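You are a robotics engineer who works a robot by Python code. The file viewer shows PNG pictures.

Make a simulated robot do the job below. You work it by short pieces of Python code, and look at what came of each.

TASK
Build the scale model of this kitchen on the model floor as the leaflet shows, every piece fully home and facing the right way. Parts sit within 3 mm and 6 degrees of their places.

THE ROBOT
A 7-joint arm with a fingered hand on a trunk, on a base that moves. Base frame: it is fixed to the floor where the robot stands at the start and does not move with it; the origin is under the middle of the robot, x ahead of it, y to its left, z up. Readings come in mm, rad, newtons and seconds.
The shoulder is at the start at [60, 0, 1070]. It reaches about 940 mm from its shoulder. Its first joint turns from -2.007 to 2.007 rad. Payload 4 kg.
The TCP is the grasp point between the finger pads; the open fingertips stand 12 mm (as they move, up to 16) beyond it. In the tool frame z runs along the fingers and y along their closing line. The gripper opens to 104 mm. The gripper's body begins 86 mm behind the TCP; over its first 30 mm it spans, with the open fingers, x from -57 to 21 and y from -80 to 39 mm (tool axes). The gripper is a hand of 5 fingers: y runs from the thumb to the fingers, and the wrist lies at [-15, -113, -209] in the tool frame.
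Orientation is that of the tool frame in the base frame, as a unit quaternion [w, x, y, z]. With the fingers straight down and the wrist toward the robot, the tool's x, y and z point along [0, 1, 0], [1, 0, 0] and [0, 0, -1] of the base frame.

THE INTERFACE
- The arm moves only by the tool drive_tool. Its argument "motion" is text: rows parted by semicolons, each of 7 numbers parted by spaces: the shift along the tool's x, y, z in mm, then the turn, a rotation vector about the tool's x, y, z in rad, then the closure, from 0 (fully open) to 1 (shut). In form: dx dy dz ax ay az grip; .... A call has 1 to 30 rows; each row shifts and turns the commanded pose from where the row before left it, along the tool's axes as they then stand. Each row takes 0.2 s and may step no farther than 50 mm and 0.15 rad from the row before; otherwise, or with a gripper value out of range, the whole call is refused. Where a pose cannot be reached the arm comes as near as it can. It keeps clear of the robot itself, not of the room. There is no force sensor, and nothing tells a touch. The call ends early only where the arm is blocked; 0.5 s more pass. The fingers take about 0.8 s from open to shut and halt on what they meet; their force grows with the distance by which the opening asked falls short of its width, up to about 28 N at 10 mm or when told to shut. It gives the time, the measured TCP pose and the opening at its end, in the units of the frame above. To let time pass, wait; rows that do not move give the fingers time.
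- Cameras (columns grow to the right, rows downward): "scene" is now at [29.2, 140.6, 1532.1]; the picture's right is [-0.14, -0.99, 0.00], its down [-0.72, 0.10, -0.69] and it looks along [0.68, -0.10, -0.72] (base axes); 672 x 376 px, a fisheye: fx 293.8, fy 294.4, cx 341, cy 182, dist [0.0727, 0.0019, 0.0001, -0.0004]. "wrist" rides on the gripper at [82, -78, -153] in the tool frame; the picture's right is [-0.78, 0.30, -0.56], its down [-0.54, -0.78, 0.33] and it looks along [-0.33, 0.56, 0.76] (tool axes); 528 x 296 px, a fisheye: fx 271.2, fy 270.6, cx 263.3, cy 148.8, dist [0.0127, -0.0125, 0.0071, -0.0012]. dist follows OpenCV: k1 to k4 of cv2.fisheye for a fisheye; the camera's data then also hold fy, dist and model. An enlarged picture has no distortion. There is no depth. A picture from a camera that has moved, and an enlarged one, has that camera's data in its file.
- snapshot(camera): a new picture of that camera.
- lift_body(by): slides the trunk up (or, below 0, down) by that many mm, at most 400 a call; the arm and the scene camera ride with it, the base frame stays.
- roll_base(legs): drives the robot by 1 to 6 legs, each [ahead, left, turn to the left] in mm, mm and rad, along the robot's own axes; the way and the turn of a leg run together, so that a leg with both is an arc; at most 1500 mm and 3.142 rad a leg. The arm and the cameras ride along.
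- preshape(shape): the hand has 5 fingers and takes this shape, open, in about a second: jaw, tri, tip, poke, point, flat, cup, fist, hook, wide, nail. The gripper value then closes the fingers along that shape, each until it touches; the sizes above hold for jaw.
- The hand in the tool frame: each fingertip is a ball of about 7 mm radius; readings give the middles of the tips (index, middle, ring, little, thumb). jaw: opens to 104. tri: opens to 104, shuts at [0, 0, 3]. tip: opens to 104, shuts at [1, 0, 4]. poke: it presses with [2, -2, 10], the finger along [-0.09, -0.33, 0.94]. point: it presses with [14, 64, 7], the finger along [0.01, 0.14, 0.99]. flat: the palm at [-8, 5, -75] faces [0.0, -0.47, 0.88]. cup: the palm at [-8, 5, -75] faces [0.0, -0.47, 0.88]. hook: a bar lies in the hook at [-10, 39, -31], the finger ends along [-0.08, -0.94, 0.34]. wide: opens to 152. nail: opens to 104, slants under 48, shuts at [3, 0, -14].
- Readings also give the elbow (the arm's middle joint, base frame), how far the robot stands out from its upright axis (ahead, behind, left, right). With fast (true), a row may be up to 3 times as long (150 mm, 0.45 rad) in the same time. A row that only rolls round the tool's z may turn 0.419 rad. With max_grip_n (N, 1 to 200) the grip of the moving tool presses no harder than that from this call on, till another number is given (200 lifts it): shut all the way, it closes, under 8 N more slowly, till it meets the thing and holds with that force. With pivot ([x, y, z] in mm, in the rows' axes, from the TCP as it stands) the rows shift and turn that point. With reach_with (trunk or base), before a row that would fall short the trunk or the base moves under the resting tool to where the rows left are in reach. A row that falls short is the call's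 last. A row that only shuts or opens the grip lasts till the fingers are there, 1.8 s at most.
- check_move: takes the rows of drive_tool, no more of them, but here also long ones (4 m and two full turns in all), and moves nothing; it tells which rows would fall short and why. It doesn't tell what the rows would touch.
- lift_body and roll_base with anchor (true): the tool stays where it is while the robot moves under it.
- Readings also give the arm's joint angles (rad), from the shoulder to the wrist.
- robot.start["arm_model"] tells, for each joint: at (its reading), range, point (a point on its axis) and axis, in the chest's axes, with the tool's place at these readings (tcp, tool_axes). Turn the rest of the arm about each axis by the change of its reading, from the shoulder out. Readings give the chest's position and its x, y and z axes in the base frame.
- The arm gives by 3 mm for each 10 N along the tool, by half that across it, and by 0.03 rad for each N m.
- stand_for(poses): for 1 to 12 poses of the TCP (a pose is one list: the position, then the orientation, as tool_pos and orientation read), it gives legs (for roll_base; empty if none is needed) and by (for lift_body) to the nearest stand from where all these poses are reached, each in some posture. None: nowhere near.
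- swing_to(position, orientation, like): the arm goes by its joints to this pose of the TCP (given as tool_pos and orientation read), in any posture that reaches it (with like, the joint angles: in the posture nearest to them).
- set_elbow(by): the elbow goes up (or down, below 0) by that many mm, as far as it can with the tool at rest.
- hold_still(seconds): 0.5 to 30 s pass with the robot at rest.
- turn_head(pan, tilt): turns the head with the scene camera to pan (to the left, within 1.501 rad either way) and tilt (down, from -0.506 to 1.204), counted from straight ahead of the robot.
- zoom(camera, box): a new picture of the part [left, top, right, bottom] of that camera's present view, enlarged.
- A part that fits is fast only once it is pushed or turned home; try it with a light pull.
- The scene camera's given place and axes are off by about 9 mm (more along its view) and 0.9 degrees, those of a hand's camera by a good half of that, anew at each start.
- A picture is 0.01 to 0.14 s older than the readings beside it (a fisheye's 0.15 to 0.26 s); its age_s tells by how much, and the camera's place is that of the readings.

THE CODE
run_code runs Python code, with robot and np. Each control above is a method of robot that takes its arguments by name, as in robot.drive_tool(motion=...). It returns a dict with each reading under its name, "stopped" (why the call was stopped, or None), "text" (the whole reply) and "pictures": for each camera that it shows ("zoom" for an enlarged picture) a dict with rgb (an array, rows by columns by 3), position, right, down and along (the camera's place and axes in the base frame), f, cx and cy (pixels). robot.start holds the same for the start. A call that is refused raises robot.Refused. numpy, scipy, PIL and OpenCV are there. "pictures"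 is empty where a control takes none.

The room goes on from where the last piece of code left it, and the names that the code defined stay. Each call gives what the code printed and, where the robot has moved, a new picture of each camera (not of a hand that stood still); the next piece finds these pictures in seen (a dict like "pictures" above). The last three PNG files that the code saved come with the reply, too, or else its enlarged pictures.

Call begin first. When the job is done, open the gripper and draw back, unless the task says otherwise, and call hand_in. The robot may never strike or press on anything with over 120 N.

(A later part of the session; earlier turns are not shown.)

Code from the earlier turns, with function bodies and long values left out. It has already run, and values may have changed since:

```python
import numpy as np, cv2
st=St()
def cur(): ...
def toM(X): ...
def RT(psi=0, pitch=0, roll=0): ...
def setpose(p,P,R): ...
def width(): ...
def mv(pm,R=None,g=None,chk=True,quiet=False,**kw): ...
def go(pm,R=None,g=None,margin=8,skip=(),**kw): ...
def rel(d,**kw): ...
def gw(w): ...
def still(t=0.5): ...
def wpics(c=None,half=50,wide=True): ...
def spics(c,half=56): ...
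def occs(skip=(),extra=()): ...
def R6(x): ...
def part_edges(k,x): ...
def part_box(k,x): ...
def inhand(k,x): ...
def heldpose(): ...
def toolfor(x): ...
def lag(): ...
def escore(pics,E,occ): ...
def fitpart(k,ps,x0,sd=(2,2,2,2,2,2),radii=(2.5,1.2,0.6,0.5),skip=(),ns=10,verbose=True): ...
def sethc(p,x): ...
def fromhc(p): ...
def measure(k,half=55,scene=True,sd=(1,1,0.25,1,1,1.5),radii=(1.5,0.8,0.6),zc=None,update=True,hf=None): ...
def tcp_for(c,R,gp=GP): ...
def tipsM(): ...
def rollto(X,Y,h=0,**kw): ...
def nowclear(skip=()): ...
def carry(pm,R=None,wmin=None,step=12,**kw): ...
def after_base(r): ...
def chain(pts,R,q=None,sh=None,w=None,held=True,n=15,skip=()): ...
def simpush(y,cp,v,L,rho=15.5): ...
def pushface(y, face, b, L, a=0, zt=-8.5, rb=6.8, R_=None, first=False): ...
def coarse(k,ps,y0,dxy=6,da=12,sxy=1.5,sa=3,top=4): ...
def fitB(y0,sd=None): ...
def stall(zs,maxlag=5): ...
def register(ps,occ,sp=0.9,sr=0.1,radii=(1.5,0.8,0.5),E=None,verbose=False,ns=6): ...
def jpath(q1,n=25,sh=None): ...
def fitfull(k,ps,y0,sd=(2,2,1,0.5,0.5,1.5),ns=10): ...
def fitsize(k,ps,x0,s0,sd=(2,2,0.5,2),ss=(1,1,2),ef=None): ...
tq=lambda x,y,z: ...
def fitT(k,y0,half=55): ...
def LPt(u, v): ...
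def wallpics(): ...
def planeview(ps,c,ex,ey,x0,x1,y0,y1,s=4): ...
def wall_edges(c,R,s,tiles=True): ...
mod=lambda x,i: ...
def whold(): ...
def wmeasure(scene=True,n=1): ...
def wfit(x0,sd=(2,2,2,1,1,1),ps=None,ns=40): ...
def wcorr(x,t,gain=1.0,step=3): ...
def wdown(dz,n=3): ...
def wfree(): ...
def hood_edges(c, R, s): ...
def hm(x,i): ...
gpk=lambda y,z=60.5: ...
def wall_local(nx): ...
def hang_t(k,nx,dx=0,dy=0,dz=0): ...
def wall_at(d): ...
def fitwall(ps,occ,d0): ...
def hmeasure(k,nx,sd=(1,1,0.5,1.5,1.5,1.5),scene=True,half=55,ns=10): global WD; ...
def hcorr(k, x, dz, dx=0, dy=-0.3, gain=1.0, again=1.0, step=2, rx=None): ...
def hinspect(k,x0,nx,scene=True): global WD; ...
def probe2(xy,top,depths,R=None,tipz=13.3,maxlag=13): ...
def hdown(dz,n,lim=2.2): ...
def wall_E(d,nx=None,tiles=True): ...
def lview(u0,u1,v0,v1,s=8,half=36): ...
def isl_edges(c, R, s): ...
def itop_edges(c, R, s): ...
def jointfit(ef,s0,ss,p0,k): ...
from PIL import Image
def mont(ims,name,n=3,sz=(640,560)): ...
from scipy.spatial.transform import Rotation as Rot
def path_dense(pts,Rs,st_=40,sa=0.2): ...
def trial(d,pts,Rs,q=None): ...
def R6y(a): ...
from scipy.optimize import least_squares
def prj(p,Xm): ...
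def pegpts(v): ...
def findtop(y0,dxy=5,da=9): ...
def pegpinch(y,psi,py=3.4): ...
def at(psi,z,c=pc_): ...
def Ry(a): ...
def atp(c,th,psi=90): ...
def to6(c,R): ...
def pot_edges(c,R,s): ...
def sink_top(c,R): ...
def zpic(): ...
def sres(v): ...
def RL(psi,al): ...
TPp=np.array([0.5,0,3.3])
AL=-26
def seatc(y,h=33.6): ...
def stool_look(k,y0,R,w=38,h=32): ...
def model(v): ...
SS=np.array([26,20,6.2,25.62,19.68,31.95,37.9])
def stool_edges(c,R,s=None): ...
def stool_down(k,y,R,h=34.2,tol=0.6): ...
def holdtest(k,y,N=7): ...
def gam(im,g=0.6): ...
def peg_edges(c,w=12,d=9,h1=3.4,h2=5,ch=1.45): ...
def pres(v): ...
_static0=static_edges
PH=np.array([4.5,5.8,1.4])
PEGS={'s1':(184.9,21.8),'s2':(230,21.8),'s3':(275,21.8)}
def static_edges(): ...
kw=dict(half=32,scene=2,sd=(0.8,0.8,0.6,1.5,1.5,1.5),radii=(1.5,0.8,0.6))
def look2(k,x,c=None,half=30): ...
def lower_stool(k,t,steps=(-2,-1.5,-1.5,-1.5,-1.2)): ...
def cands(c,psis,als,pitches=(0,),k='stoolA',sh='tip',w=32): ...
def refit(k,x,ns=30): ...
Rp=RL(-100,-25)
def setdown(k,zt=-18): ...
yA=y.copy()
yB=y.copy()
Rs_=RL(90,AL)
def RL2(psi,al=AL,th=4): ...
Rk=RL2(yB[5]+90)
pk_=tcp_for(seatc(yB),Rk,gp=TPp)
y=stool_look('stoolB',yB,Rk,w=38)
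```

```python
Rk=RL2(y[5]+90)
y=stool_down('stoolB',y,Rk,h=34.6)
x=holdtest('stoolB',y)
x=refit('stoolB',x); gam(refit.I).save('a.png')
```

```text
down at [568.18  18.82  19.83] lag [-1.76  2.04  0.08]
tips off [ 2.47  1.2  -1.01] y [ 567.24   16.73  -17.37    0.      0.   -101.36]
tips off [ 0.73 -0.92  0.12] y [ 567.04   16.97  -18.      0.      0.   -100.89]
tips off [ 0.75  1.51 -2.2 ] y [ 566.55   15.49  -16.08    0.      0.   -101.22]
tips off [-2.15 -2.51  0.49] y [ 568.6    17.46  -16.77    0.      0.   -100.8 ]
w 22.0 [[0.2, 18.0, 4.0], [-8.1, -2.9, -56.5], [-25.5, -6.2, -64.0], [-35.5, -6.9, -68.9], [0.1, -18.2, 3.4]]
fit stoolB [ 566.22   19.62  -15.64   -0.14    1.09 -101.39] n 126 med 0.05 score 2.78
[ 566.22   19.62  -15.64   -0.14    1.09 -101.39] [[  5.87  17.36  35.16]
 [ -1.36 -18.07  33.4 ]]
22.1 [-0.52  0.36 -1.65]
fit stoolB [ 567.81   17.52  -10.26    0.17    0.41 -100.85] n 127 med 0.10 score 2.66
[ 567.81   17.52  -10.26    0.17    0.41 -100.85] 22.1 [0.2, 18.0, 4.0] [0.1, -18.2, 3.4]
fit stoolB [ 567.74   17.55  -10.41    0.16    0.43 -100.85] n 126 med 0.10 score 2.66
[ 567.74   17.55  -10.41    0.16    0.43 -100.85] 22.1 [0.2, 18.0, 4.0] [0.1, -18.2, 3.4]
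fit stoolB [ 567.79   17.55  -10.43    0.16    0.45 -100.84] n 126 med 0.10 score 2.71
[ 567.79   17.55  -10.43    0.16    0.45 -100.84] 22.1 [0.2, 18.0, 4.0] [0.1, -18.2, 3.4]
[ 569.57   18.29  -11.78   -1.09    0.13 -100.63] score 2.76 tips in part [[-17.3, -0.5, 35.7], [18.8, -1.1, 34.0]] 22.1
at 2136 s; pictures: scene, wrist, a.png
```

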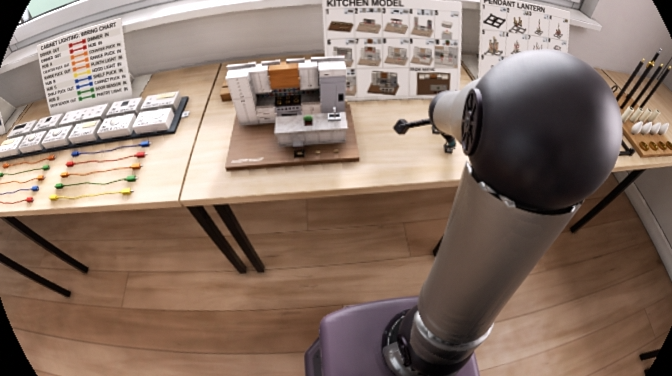

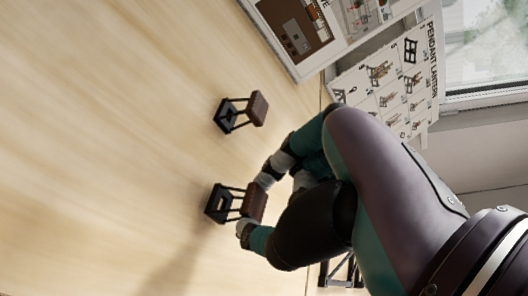

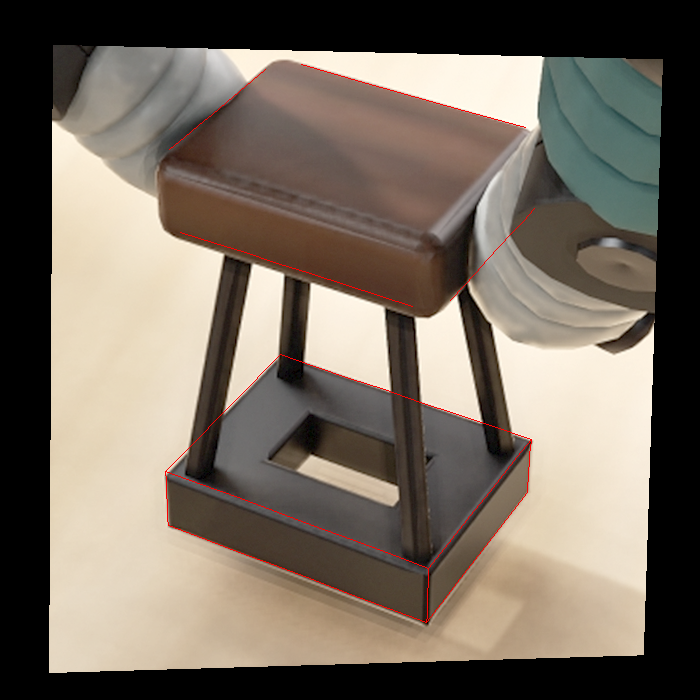

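```python
ps=wpics(x[:3]+[0,0,18],34,wide=False)
x=fitpart('stoolB',ps,np.array([567.9,17.6,-10.6,0.15,0.4,-100.85]),sd=(0.5,0.5,0.4,1,1,1)); sethc(ps[0],x); inhand('stoolB',x)
t=np.array([230,21.8,0.1,0,0,0.])
def carry_to_peg(k,t,x):
    W=[toolfor(np.r_[x[:2],26,0,0,x[5]]),toolfor(np.array([490,30,24,0,0,-50.])),toolfor(np.array([430,0,20,0,0,0.])),toolfor(np.array([t[0],0,20,0,0,0.])),toolfor(t+[0,0,15,0,0,0])]
    chain([w[0] for w in W],[w[1] for w in W],w=23)
    for p_,R_ in W: carry(p_,R_,step=14,wmin=15,margin=3,skip=('stoolC',))
    still(); x=measure(k,**kw); print(x,lag()); look2(k,x,c=x[:3]+[-12,0,14],half=42); return x
x=carry_to_peg('stoolB',t,x)
```

```text
fit stoolB [ 567.84   17.57  -10.48    0.17    0.32 -100.88] n 127 med 0.09 score 2.72
[490.37  30.53  62.56] e 0.000 [(52.4, 'fing', 'stoolA'), (69.5, 'thumb', 'table'), (71.0, 'fing', 'table')] held (46.4, 'stoolA') q [ 0.65  0.11  0.28  2.02  0.96  0.48 -1.97]
[429.84   0.62  58.56] e 0.000 [(65.5, 'thumb', 'table'), (67.0, 'fing', 'table'), (84.9, 'thumb', 'stoolA')] held (74.6, 'stoolA') q [ 0.73  0.26  0.33  1.85  0.84  1.13 -2.54]
[229.84   0.62  58.56] e 0.000 [(16.8, 'fing', 'stoolC'), (29.2, 'fing', 'itop2'), (29.9, 'thumb', 'itop2')] held (19.2, 'stoolC') q [ 0.41  0.18  0.54  1.98  0.94  0.72 -2.24]
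[229.84  22.42  53.66] e 0.000 [(7.5, 'fing', 'itop2'), (8.3, 'thumb', 'itop2'), (11.2, 'fing', 'stoolC')] held (7.0, 'itop2') q [ 0.38  0.25  0.53  1.91  0.9   0.7  -2.22]
at [567.3  17.9  64.5] err [-1.2  0.3 -0. ] rot [ 0.2 -0.2  0. ] w 22.1 q [-0.12  0.14 -0.38  1.98 -0.82  0.38  0.49]
at [487.7  31.7  61.4] err [-2.6  1.2 -1.1] rot [ 0.  -0.2 -0.1] w 22.1 q [ 0.65  0.11  0.29  2.02  0.95  0.47 -1.96]
at [429.9   1.   59.9] err [0.1 0.3 1.4] rot [ 0.  -0.1  0.3] w 18.9 q [ 0.74  0.26  0.33  1.85  0.84  1.14 -2.54]
Traceback (most recent call last):
  File "code352", line 9, in <module>
    x=carry_to_peg('stoolB',t,x)
  File "code352", line 7, in carry_to_peg
    for p_,R_ in W: carry(p_,R_,step=14,wmin=15,margin=3,skip=('stoolC',))
                    ~~~~~^^^^^^^^^^^^^^^^^^^^^^^^^^^^^^^^^^^^^^^^^^^^^^^^^
  File "code92", line 11, in carry
    if width()<w0-2.5: raise RuntimeError('opening dropped %s -> %s'%(w0,width()))
                       ^^^^^^^^^^^^^^^^^^^^^^^^^^^^^^^^^^^^^^^^^^^^^^^^^^^^^^^^^^^
RuntimeError: opening dropped 22.1 -> 18.9
at 2145 s; pictures: scene, wrist, 5347_zoom.png
```

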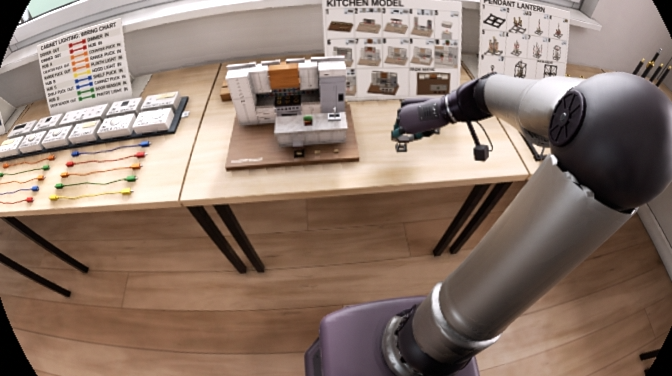

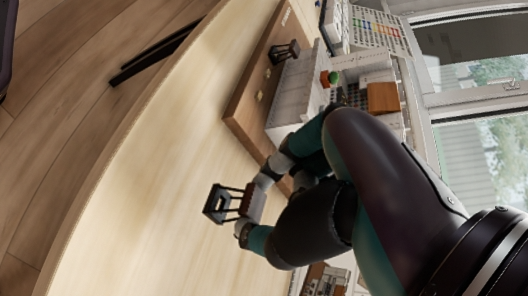

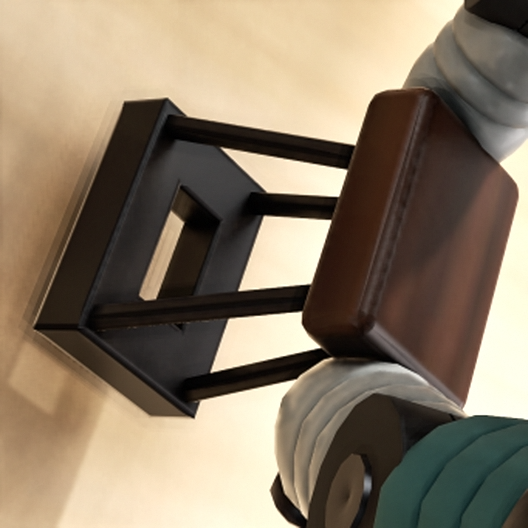

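```python
print(width(),st.r['fingertips'][0],st.r['fingertips'][4])
x=heldpose(); ps=wpics(x[:3]+[0,0,18],34,wide=False)
x=refit('stoolB',coarse('stoolB',ps,x,dxy=4,da=6)); gam(refit.I).save('a.png')
```

```text
18.9 [1.4, 18.0, 4.1] [0.5, -19.1, 2.9]
[427.66   0.06  19.12  -0.66  -0.34  -0.69] score 3.09 tips in part [[-15.8, 0.8, 37.8], [21.3, 1.5, 36.7]] 18.9
at 2145 s; pictures: a.png
```

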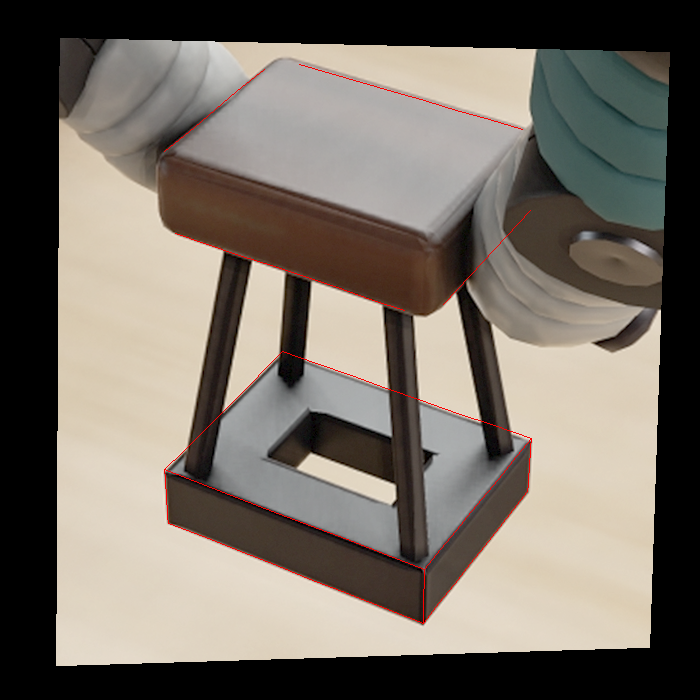

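```python
def centre_on_tips(k,x):
    ps=wpics(x[:3]+[0,0,18],34,wide=False); C=toM(ps[0]['position']); u=x[:3]+[0,0,18]-C; u/=np.linalg.norm(u)
    ex=R6(x)[:,0]; e=(tipsM()[[0,4]].mean(0)-x[:3])@ex; s_=e/(u@ex)
    x=x.copy(); x[:3]+=u*s_
    x=fitpart(k,ps,x,sd=(0.25,0.25,0.25,1.5,1.5,1.5),radii=(0.8,0.5),verbose=False); sethc(ps[0],x); inhand(k,x)
    print('shift %.1f'%s_,x,((tipsM()[[0,4]]-x[:3])@R6(x)).round(1).tolist()); return x
x=centre_on_tips('stoolB',x)
for p_,R_ in [toolfor(np.array([t[0],0,20,0,0,0.])),toolfor(t+[0,0,15,0,0,0])]:
    go(p_,R_,step=14,astep=0.05,margin=3,skip=('stoolC',))
still(); x=measure('stoolB',**kw); print(x,lag(),width()); look2('stoolB',x,c=x[:3]+[-12,0,14],half=42)
```

```text
shift -6.9 [429.69  -4.56  23.17  -0.18  -1.46  -1.47] [[-17.3, 5.5, 34.1], [19.7, 6.7, 32.3]]
at [229.9   5.5  54.9] err [-1.   0.4 -0.5] rot [-0.1  0.1  0.2] w 18.2 q [ 0.42  0.21  0.54  1.96  0.96  0.75 -2.3 ]
at [229.5  26.6  49.2] err [-1.4 -0.3 -1.3] rot [-0.1  0.1  0.3] w 18.2 q [ 0.39  0.28  0.53  1.9   0.92  0.73 -2.28]
meas [227.2   25.16  10.92  -0.27   2.43   0.94] moved in hand [-1.72  2.82 -1.99 -0.13  2.37  0.96] n 239 med 0.11
[227.2   25.16  10.92  -0.27   2.43   0.94] [-1.32 -0.23 -1.27] 18.2
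at 2150 s; pictures: scene, wrist, a.png
```

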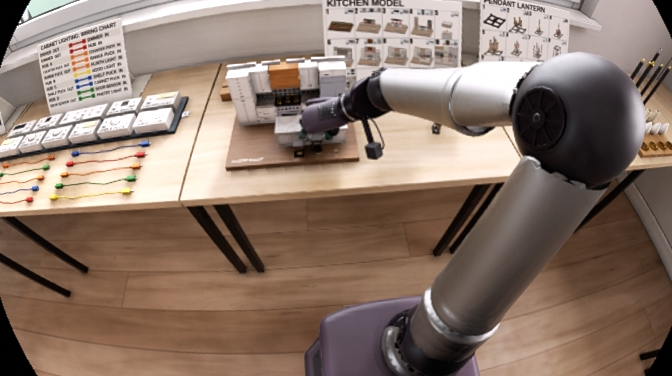

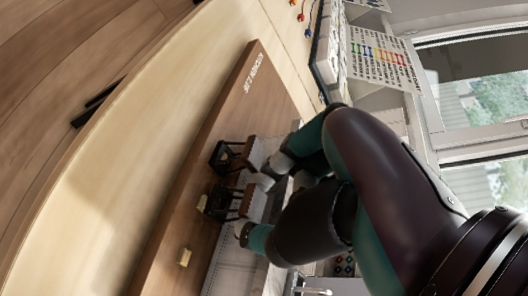

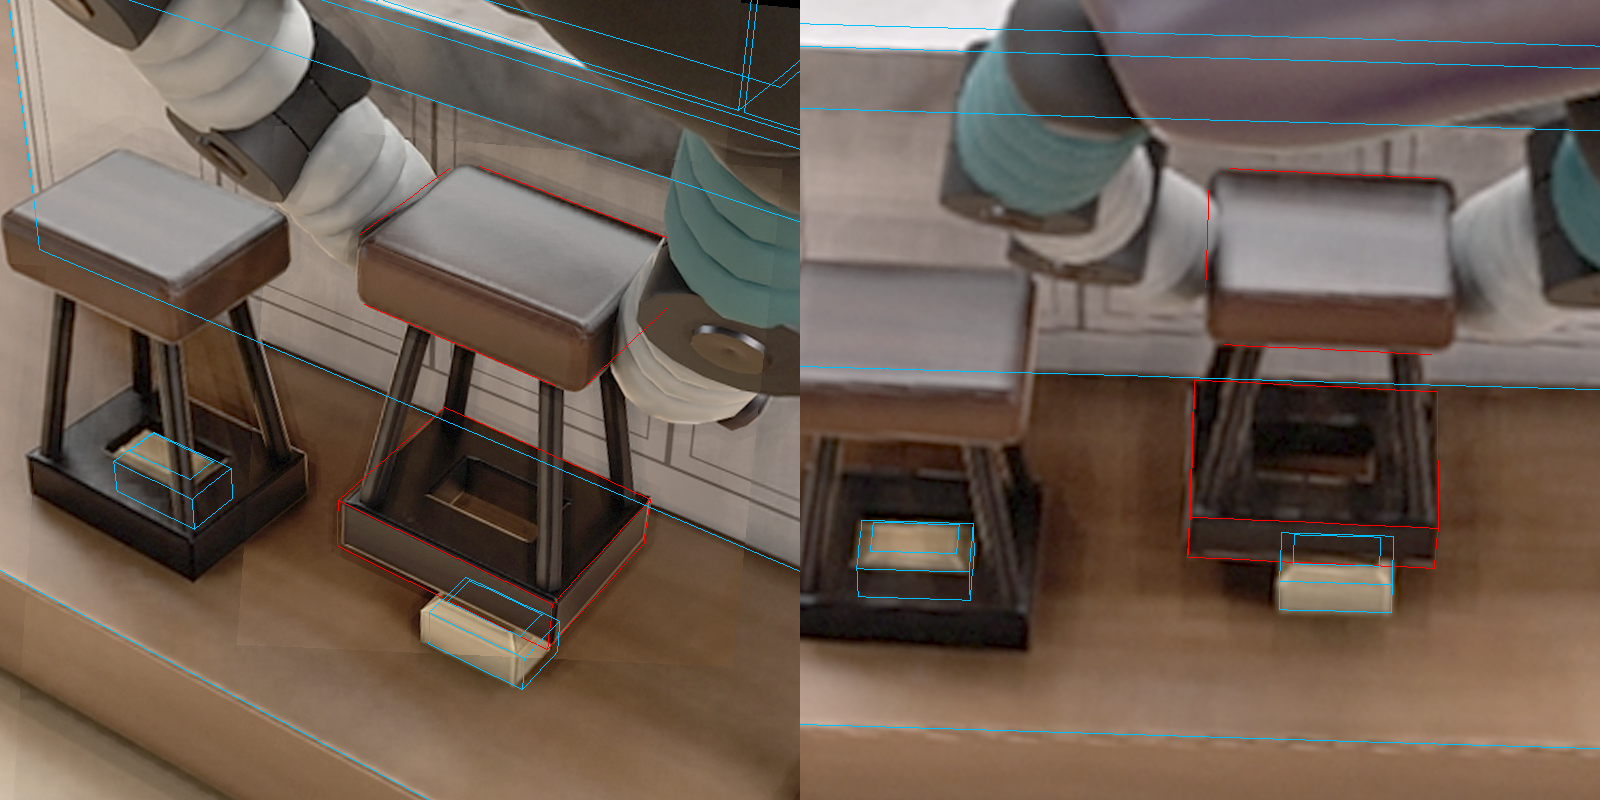

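```python
rel([1.5,-5,1],quiet=True,step=4); still()
kw2=dict(kw,sd=(2,2,2,2,2,2))
for i in range(3): x=measure('stoolB',**kw2)
print(((tipsM()[[0,4]]-heldpose()[:3])@R6(heldpose())).round(1).tolist(), register.x)
look2('stoolB',x,c=x[:3]+[-5,0,14],half=34)
```

```text
meas [228.43  19.72  12.08   0.04   2.78   1.9 ] moved in hand [-0.01  0.13 -0.12  0.32  0.36  0.99] n 253 med 0.11
meas [228.44  19.69  12.1    0.04   2.81   1.94] moved in hand [ 0.   -0.02  0.01  0.    0.04  0.05] n 254 med 0.12
meas [228.43  19.69  12.1    0.04   2.8    1.95] moved in hand [ 0.01 -0.01  0.01 -0.   -0.02  0.  ] n 254 med 0.12
[[-18.2, 5.5, 32.1], [16.7, 6.6, 28.4]] [-3.53  1.75  1.28 -0.1  -0.16 -0.04]
at 2152 s; pictures: scene, wrist, a.png
```

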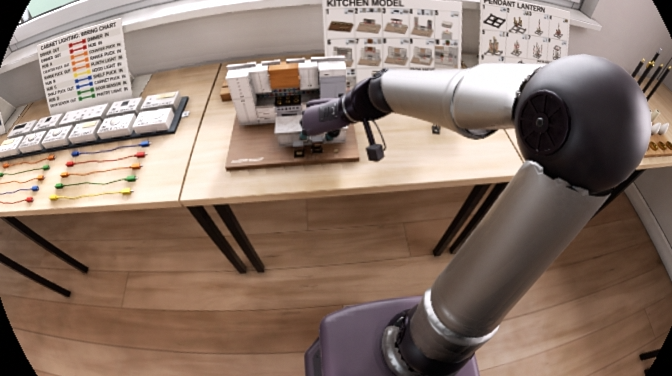

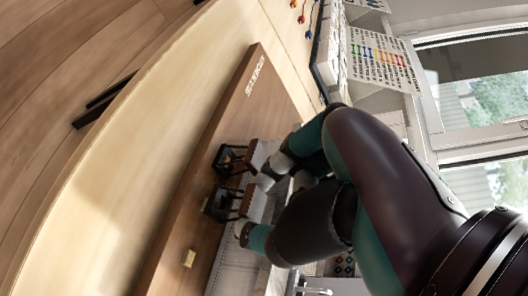

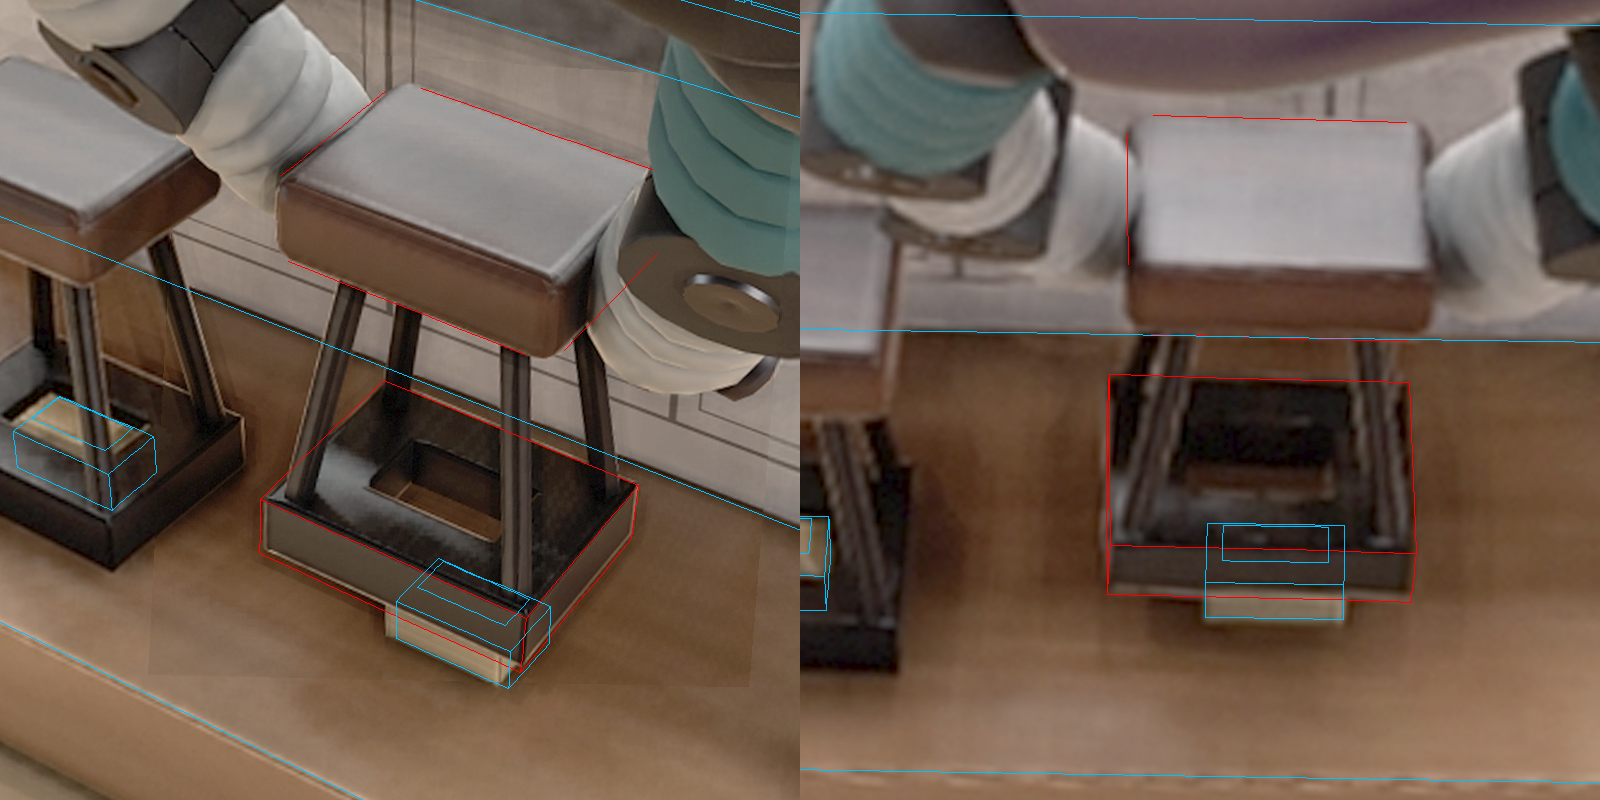

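```python
def part_occ(k,x): 
    return [ (x[:3]+R6(x)@[0,0,3.1],np.array([13,10,3.1]),R6(x)), (x[:3]+R6(x)@[0,0,35],np.array([13,10,3.4]),R6(x)) ]
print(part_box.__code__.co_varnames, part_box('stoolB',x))
STOOLS={'s1':np.array([184.8,21.9,0.1,0,0,-1.5])}
def local_edges():
    E=[e for e in _static0()[:1]]
    for kk,xy in PEGS.items():
        pe=peg_edges(np.r_[xy,0.],12,7,*PH)
        E+=[e for e in pe if e[4].startswith('pp')] if kk in STOOLS else pe
    return E
def measure2(k,span=(-4,-2,0,2,4),verbose=True,sd=(0.8,0.8,0.8,2,2,2)):
    x0=heldpose()
    cs=[x0[:3]+[0,0,18]]
    pw=wpics(x0[:3]+[0,0,14],34,wide=True)+wpics(np.array([275,21.8,3.]),16,wide=False)
    pss=spics(x0[:3]+[0,0,10],56)
    oc=list(occs(skip=('stoolC','stoolA','stoolB')))
    ex=part_occ(k,x0)+sum([[part_occ(k,v)[1]] for v in STOOLS.values()],[])
    register(pw,oc+ex); r1=register.x.copy()
    register(pw,oc+ex,sp=0.8,sr=0.02,E=local_edges(),radii=(1.0,0.6,0.4)); r2=register.x.copy()
    register(pss,oc+ex,sp=3,sr=0.2,radii=(3,1.5,0.8))
    register(pss,oc+ex,sp=0.8,sr=0.02,E=local_edges(),radii=(1.0,0.6,0.4)); r3=register.x.copy()
    x1=fromhc(pw[5]); C=toM(pw[5]['position']); u=x1[:3]+[0,0,18]-C; u/=np.linalg.norm(u)
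    res=[]
    for s_ in span:
        for ry in (-2,0,2):
            x2=x1+np.r_[u*s_,0,ry,0]; x2[0]-=np.radians(ry)*18
            xx=fitpart(k,[pw[5]],x2,sd=sd,radii=(1.0,0.6,0.4),ns=2,verbose=False,skip=('stoolC',))
            res.append((float(escore([pw[5]],part_edges(k,xx),())[0]),float(escore(pss,part_edges(k,xx),())[0]),xx))
    res.sort(key=lambda r:-(r[0]+0.4*r[1]))
    if verbose:
        print('reg',r1,r2,r3)
        for r in res[:4]: print('%.2f %.2f'%r[:2],r[2])
    x=res[0][2]; sethc(pw[5],x); inhand(k,x); measure.pw,measure.ps=pw,pss
    return x
x=measure2('stoolB',span=(-2,0,2,4,6))
look2('stoolB',x,c=x[:3]+[-5,0,14],half=34)
```

```text
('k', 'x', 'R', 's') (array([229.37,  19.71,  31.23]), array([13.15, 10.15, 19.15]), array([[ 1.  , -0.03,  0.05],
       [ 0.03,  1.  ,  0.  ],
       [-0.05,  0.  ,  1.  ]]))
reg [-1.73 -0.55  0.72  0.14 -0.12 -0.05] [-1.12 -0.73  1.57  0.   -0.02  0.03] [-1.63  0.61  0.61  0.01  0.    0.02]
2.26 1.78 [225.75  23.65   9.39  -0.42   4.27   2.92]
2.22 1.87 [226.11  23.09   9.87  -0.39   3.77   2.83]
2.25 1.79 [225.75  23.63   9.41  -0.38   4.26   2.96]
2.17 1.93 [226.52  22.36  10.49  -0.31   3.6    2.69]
at 2152 s; pictures: a.png
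```

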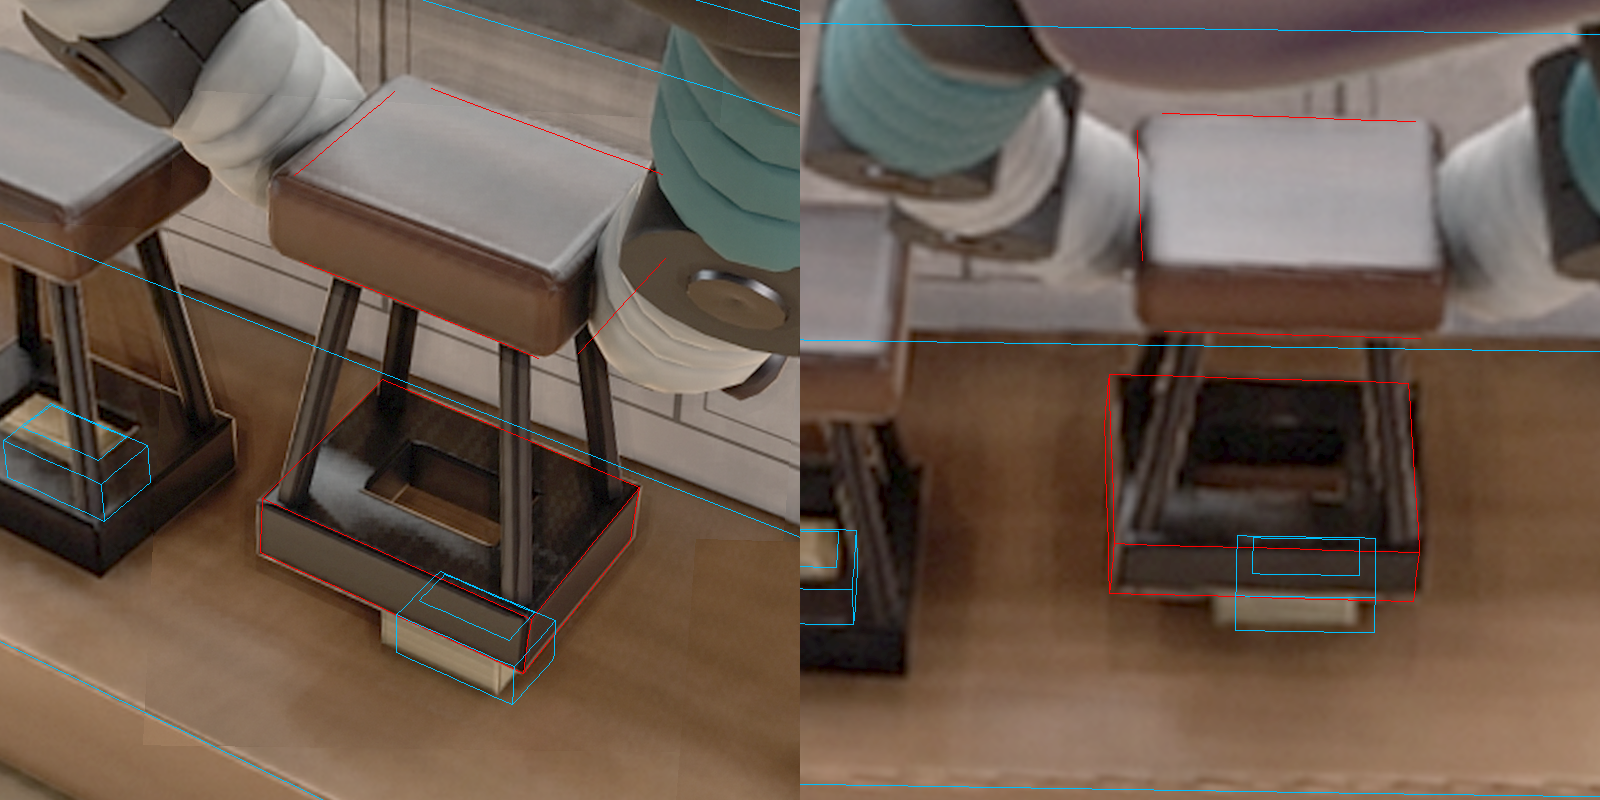

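```python
x0=heldpose()
pw=wpics(x0[:3]+[0,0,14],34,wide=True)+wpics(np.array([275,21.8,3.]),16,wide=False)+wpics(np.array([185,21.8,5.]),18,wide=False)+wpics(np.array([230,21.8,5.]),18,wide=False)
oc=list(occs(skip=('stoolC','stoolA','stoolB')))
register(pw[:6],oc+[part_box('stoolB',x0)],verbose=True)
# copy the registered pose to the extra zooms
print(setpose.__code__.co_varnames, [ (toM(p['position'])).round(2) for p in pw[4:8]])
register(pw,oc+[part_box('stoolB',x0)],verbose=True) if False else None
```

```text
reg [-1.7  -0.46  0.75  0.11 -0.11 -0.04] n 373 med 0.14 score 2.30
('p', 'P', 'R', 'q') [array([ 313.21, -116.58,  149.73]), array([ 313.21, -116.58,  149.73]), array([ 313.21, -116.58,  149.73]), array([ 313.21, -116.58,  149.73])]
at 2152 s; pictures: 5426_zoom.png, 5428_zoom.png, 5430_zoom.png
```

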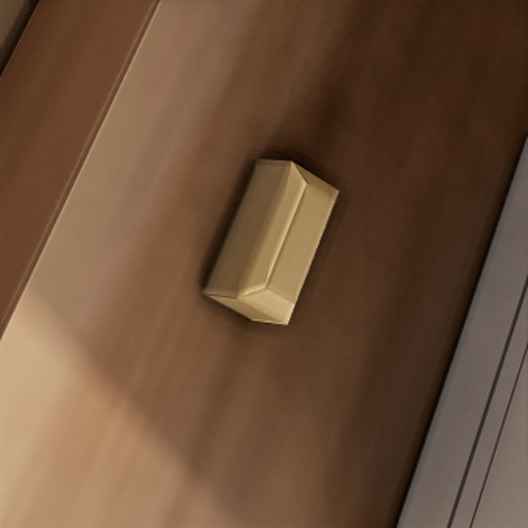

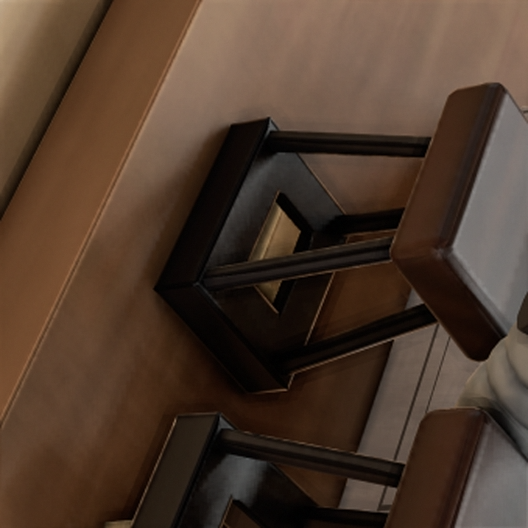

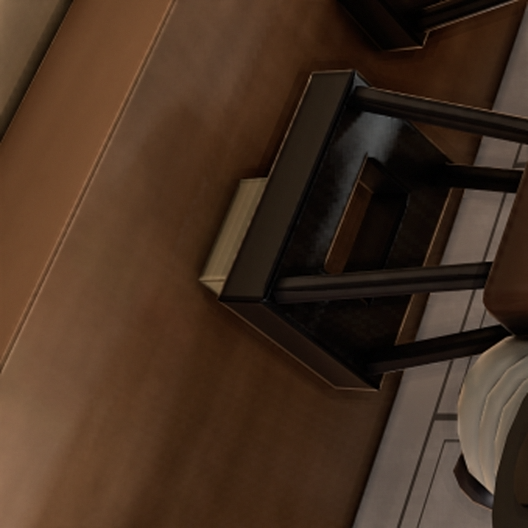

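```python
def measure2(k,span=(-2,0,2),verbose=True,sd=(0.8,0.8,0.8,2,2,2)):
    x0=heldpose()
    free=[kk for kk in PEGS if kk not in STOOLS]
    pw=wpics(x0[:3]+[0,0,14],34,wide=True)+wpics(np.array([275,21.8,3.]),16,wide=False)
    pss=spics(x0[:3]+[0,0,10],56)
    oc=list(occs(skip=('stoolC','stoolA','stoolB')))
    ex=part_occ(k,x0)+sum([[part_occ(k,v)[1]] for v in STOOLS.values()],[])
    pw=register(pw,oc+ex); r1=register.x.copy()
    pw=register(pw,oc+ex,sp=0.6,sr=0.02,E=local_edges(),radii=(1.0,0.6,0.4)); r2=register.x.copy()
    pss=register(pss,oc+ex,sp=3,sr=0.2,radii=(3,1.5,0.8))
    pss=register(pss,oc+ex,sp=0.6,sr=0.02,E=local_edges(),radii=(1.0,0.6,0.4)); r3=register.x.copy()
    x1=fromhc(pw[5]); C=toM(pw[5]['position']); u=x1[:3]+[0,0,18]-C; u/=np.linalg.norm(u)
    res=[]
    for s_ in span:
        for ry in (-2,0,2):
            x2=x1+np.r_[u*s_,0,ry,0]; x2[0]-=np.radians(ry)*18
            xx=fitpart(k,[pw[5]]+list(pss[-1:]),x2,sd=sd,radii=(1.0,0.6,0.4),ns=2,verbose=False,skip=('stoolC',))
            res.append((float(escore([pw[5]],part_edges(k,xx),())[0]),float(escore(pss[-1:],part_edges(k,xx),())[0]),xx))
    res.sort(key=lambda r:-(r[0]+0.6*r[1]))
    if verbose:
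        print('reg',r1,r2,r3)
        for r in res[:4]: print('%.2f %.2f'%r[:2],r[2])
    x=res[0][2]; sethc(pw[5],x); inhand(k,x); measure.pw,measure.ps=pw,pss
    return x
x=measure2('stoolB',span=(-4,-2,0,2))
look2('stoolB',x,c=x[:3]+[8,0,14],half=44)
```

```text
reg [-1.76 -0.6   0.74  0.15 -0.13 -0.06] [ 0.21 -0.66  0.72  0.   -0.02  0.03] [-0.04 -0.07  0.    0.   -0.    0.01]
2.17 1.75 [227.51  23.27   8.68  -0.53   3.79   2.76]
2.13 1.78 [227.77  22.98   8.99  -0.3    3.36   2.4 ]
2.12 1.77 [227.72  22.99   8.98  -0.34   3.52   2.58]
2.13 1.75 [227.47  23.51   8.57  -0.66   3.39   2.88]
at 2152 s; pictures: a.png
```

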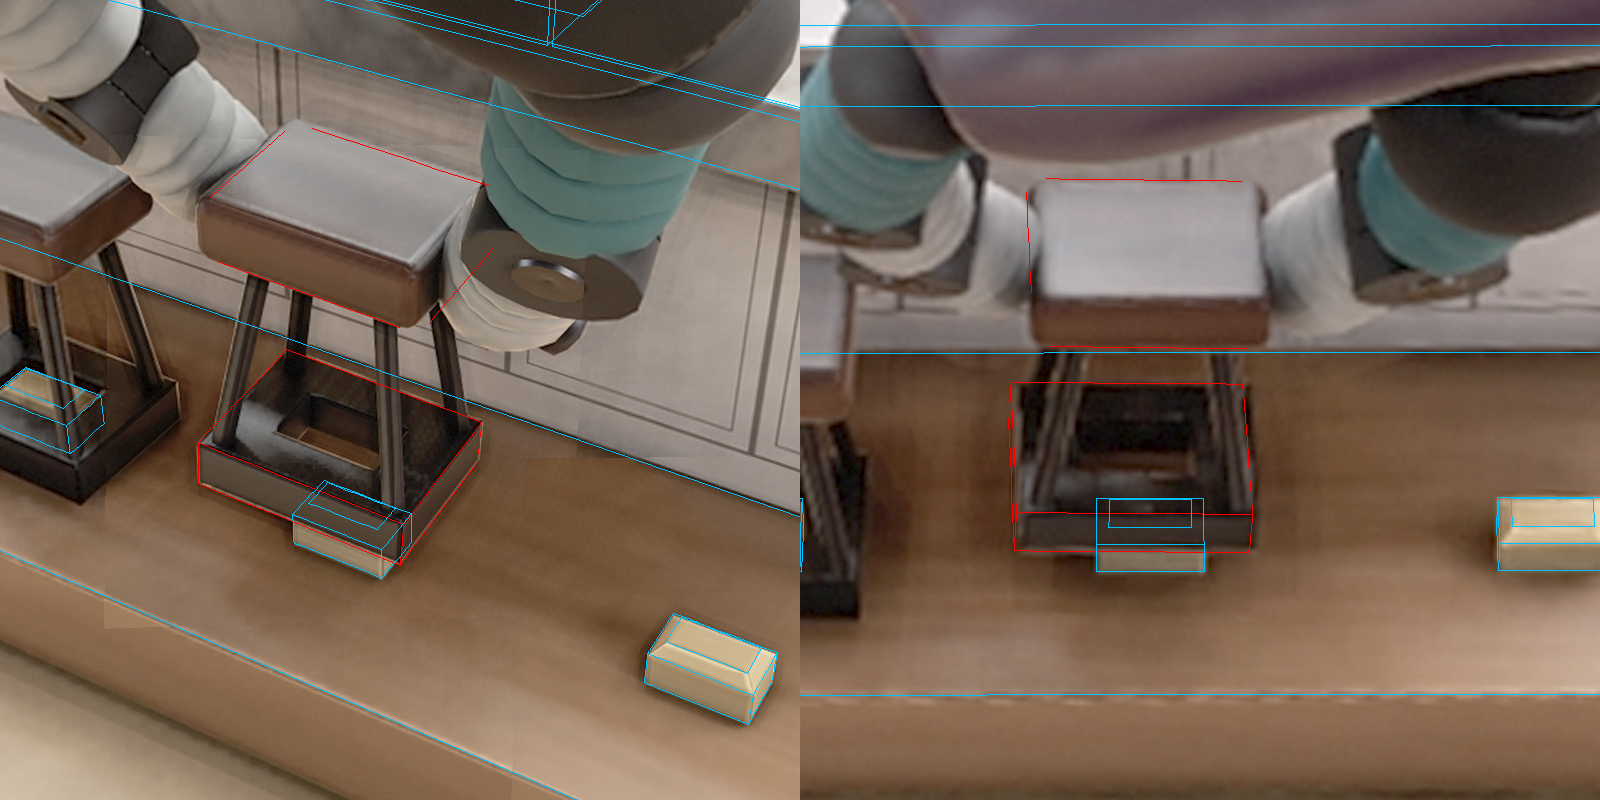

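```python
print(measure.pw[5].keys(), len(measure.ps))
gam(Image.fromarray(measure.pw[5]['rgb']).resize((1056,1056),Image.LANCZOS),0.5).save('st1.png')
p=measure.ps[-1]; uv=prj(p,x[:3]+[0,0,15]); print(uv,p['rgb'].shape)
u0,v0=int(uv[0])-80,int(uv[1])-80
gam(Image.fromarray(p['rgb'][v0:v0+160,u0:u0+160]).resize((960,960),Image.BICUBIC),0.5).save('st2.png')
```

```text
dict_keys(['position', 'right', 'down', 'along', 'f', 'cx', 'cy', 'age_s', 'rgb', 'fixed', 'sph', '_s']) 1
[340.  335.7] (672, 672, 3)
at 2152 s; pictures: st1.png, st2.png
```

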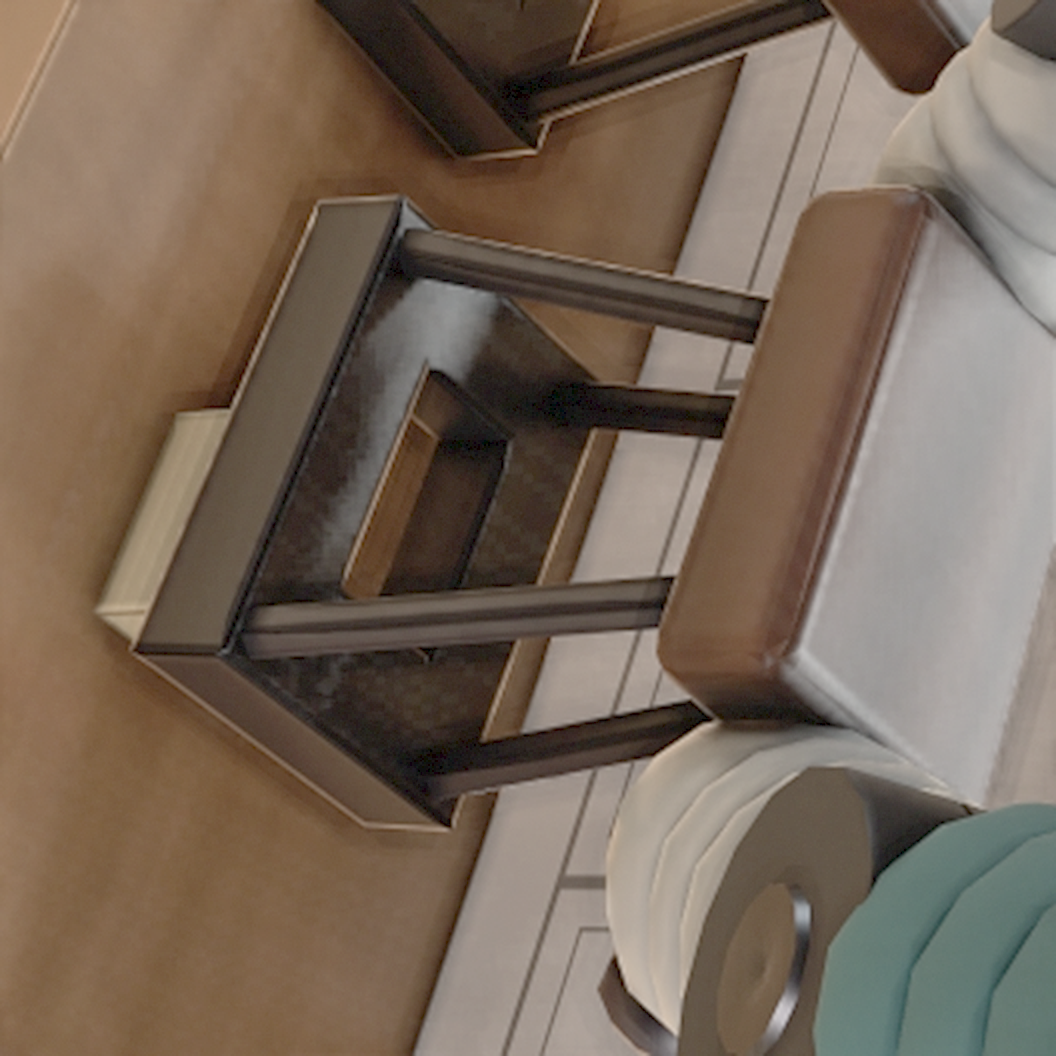

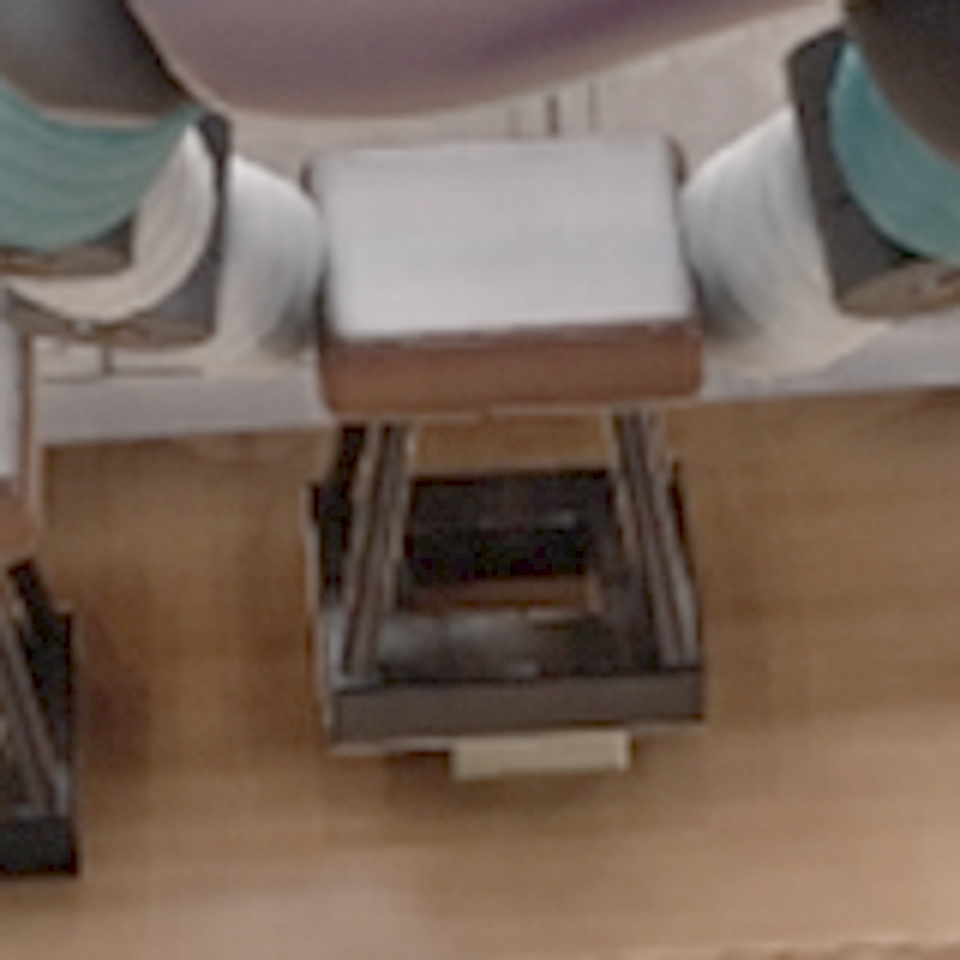

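```python
def ptfit(x0,views):
    bw,bd,bh,sw,sd_,z0,z1=SS
    def res(v):
        R=R6(v); r=[]
        for p,f,pts,lines,wt in views:
            for s_,uv in pts: r+=list((prj(p,v[:3]+R@np.array([s_[0]*bw/2,s_[1]*bd/2,s_[2]*bh]))-f(uv))*wt)
            for (s0,s1),uvs in lines:
                A,B=[prj(p,v[:3]+R@np.array([s_[0]*sw/2,s_[1]*sd_/2,z1 if s_[2] else z0])) for s_ in (s0,s1)]
                n=np.array([-(B-A)[1],(B-A)[0]]); n/=np.linalg.norm(n)
                for uv in uvs: r.append((f(uv)-A)@n*wt*0.7)
        return np.array(r)
    s=least_squares(res,x0); print(s.x,np.abs(s.fun).max()); return s.x
vw=(measure.pw[5],lambda uv:np.array(uv)/2-0.25,[((-1,-1,0),(318,203)),((-1,-1,1),(403,200)),((1,-1,0),(135,650)),((1,-1,1),(226,652)),((1,1,0),(364,826)),((1,1,1),(451,828))],[(((-1,-1,0),(1,-1,0)),[(790,240),(680,580)]),(((-1,-1,1),(-1,1,1)),[(960,225),(1040,318)])],1)
vs=(p,lambda uv:np.array(uv)/6-0.42+[u0,v0],[((-1,-1,0),(332,743)),((1,-1,0),(704,721)),((-1,-1,1),(331,690)),((1,-1,1),(704,670)),((-1,1,1),(309,484)),((1,1,1),(682,463))],[(((-1,-1,0),(1,-1,0)),[(380,414),(650,397)]),(((-1,1,1),(1,1,1)),[(360,148),(630,136)])],2)
xa=ptfit(x,[vw]); xb=ptfit(x,[vw,vs])
look2('stoolB',xb,c=xb[:3]+[0,0,16],half=30)
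```

```text
[227.49  23.51   8.75  -0.35   1.96   1.76] 1.3413990416129877
[228.24  22.32   9.91  -0.33   2.28   1.88] 2.543629455773498
at 2152 s; pictures: a.png
```

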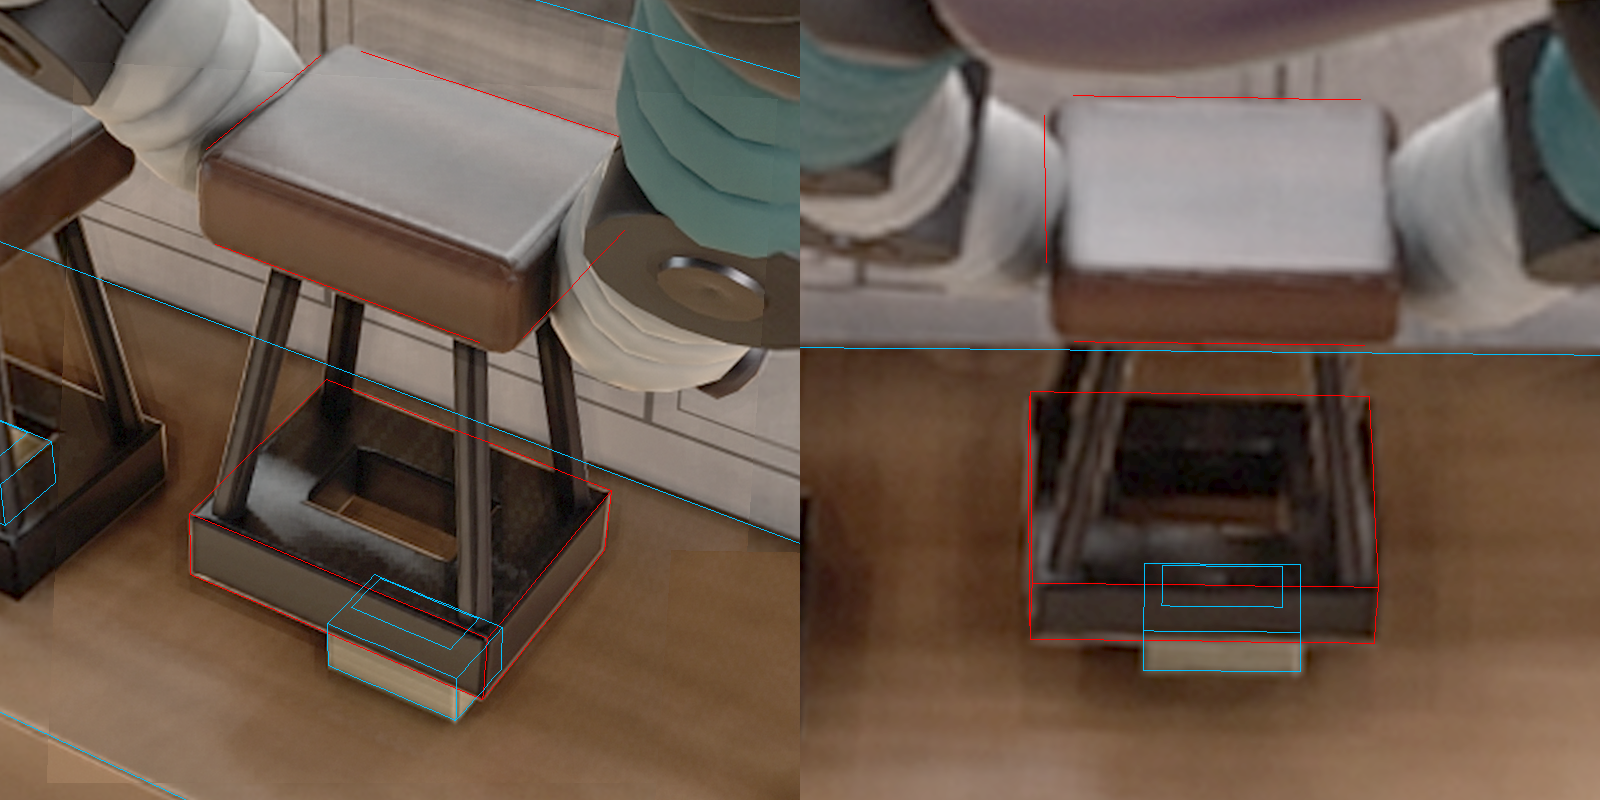

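```python
sethc(measure.pw[5],xb); inhand('stoolB',xb)
def m2(k): return measure2(k,span=(0,),verbose=False,sd=(0.3,0.2,0.2,1,1,1))
def servo2(k,t,n=4,tol=0.5,atol=2.0):
    for i in range(n):
        p_,R_=toolfor(t); mv(p_,R_,step=4,astep=0.02,quiet=True); still()
        x=m2(k); e=x-t; print('  err',e,'lag',lag(),width())
        if np.abs(e[:2]).max()<tol and abs(e[2])<1.2 and np.abs(e[3:]).max()<atol: break
    return x
x=servo2('stoolB',t+[0,0,7.8,0,0,0]); look2('stoolB',x,c=x[:3]+[-6,0,18],half=34)
```

```text
err [-0.21 -0.01  1.03  0.16  1.04  0.36] lag [-3.07 -0.49 -0.99] 18.2
at 2153 s; pictures: scene, wrist, a.png
```

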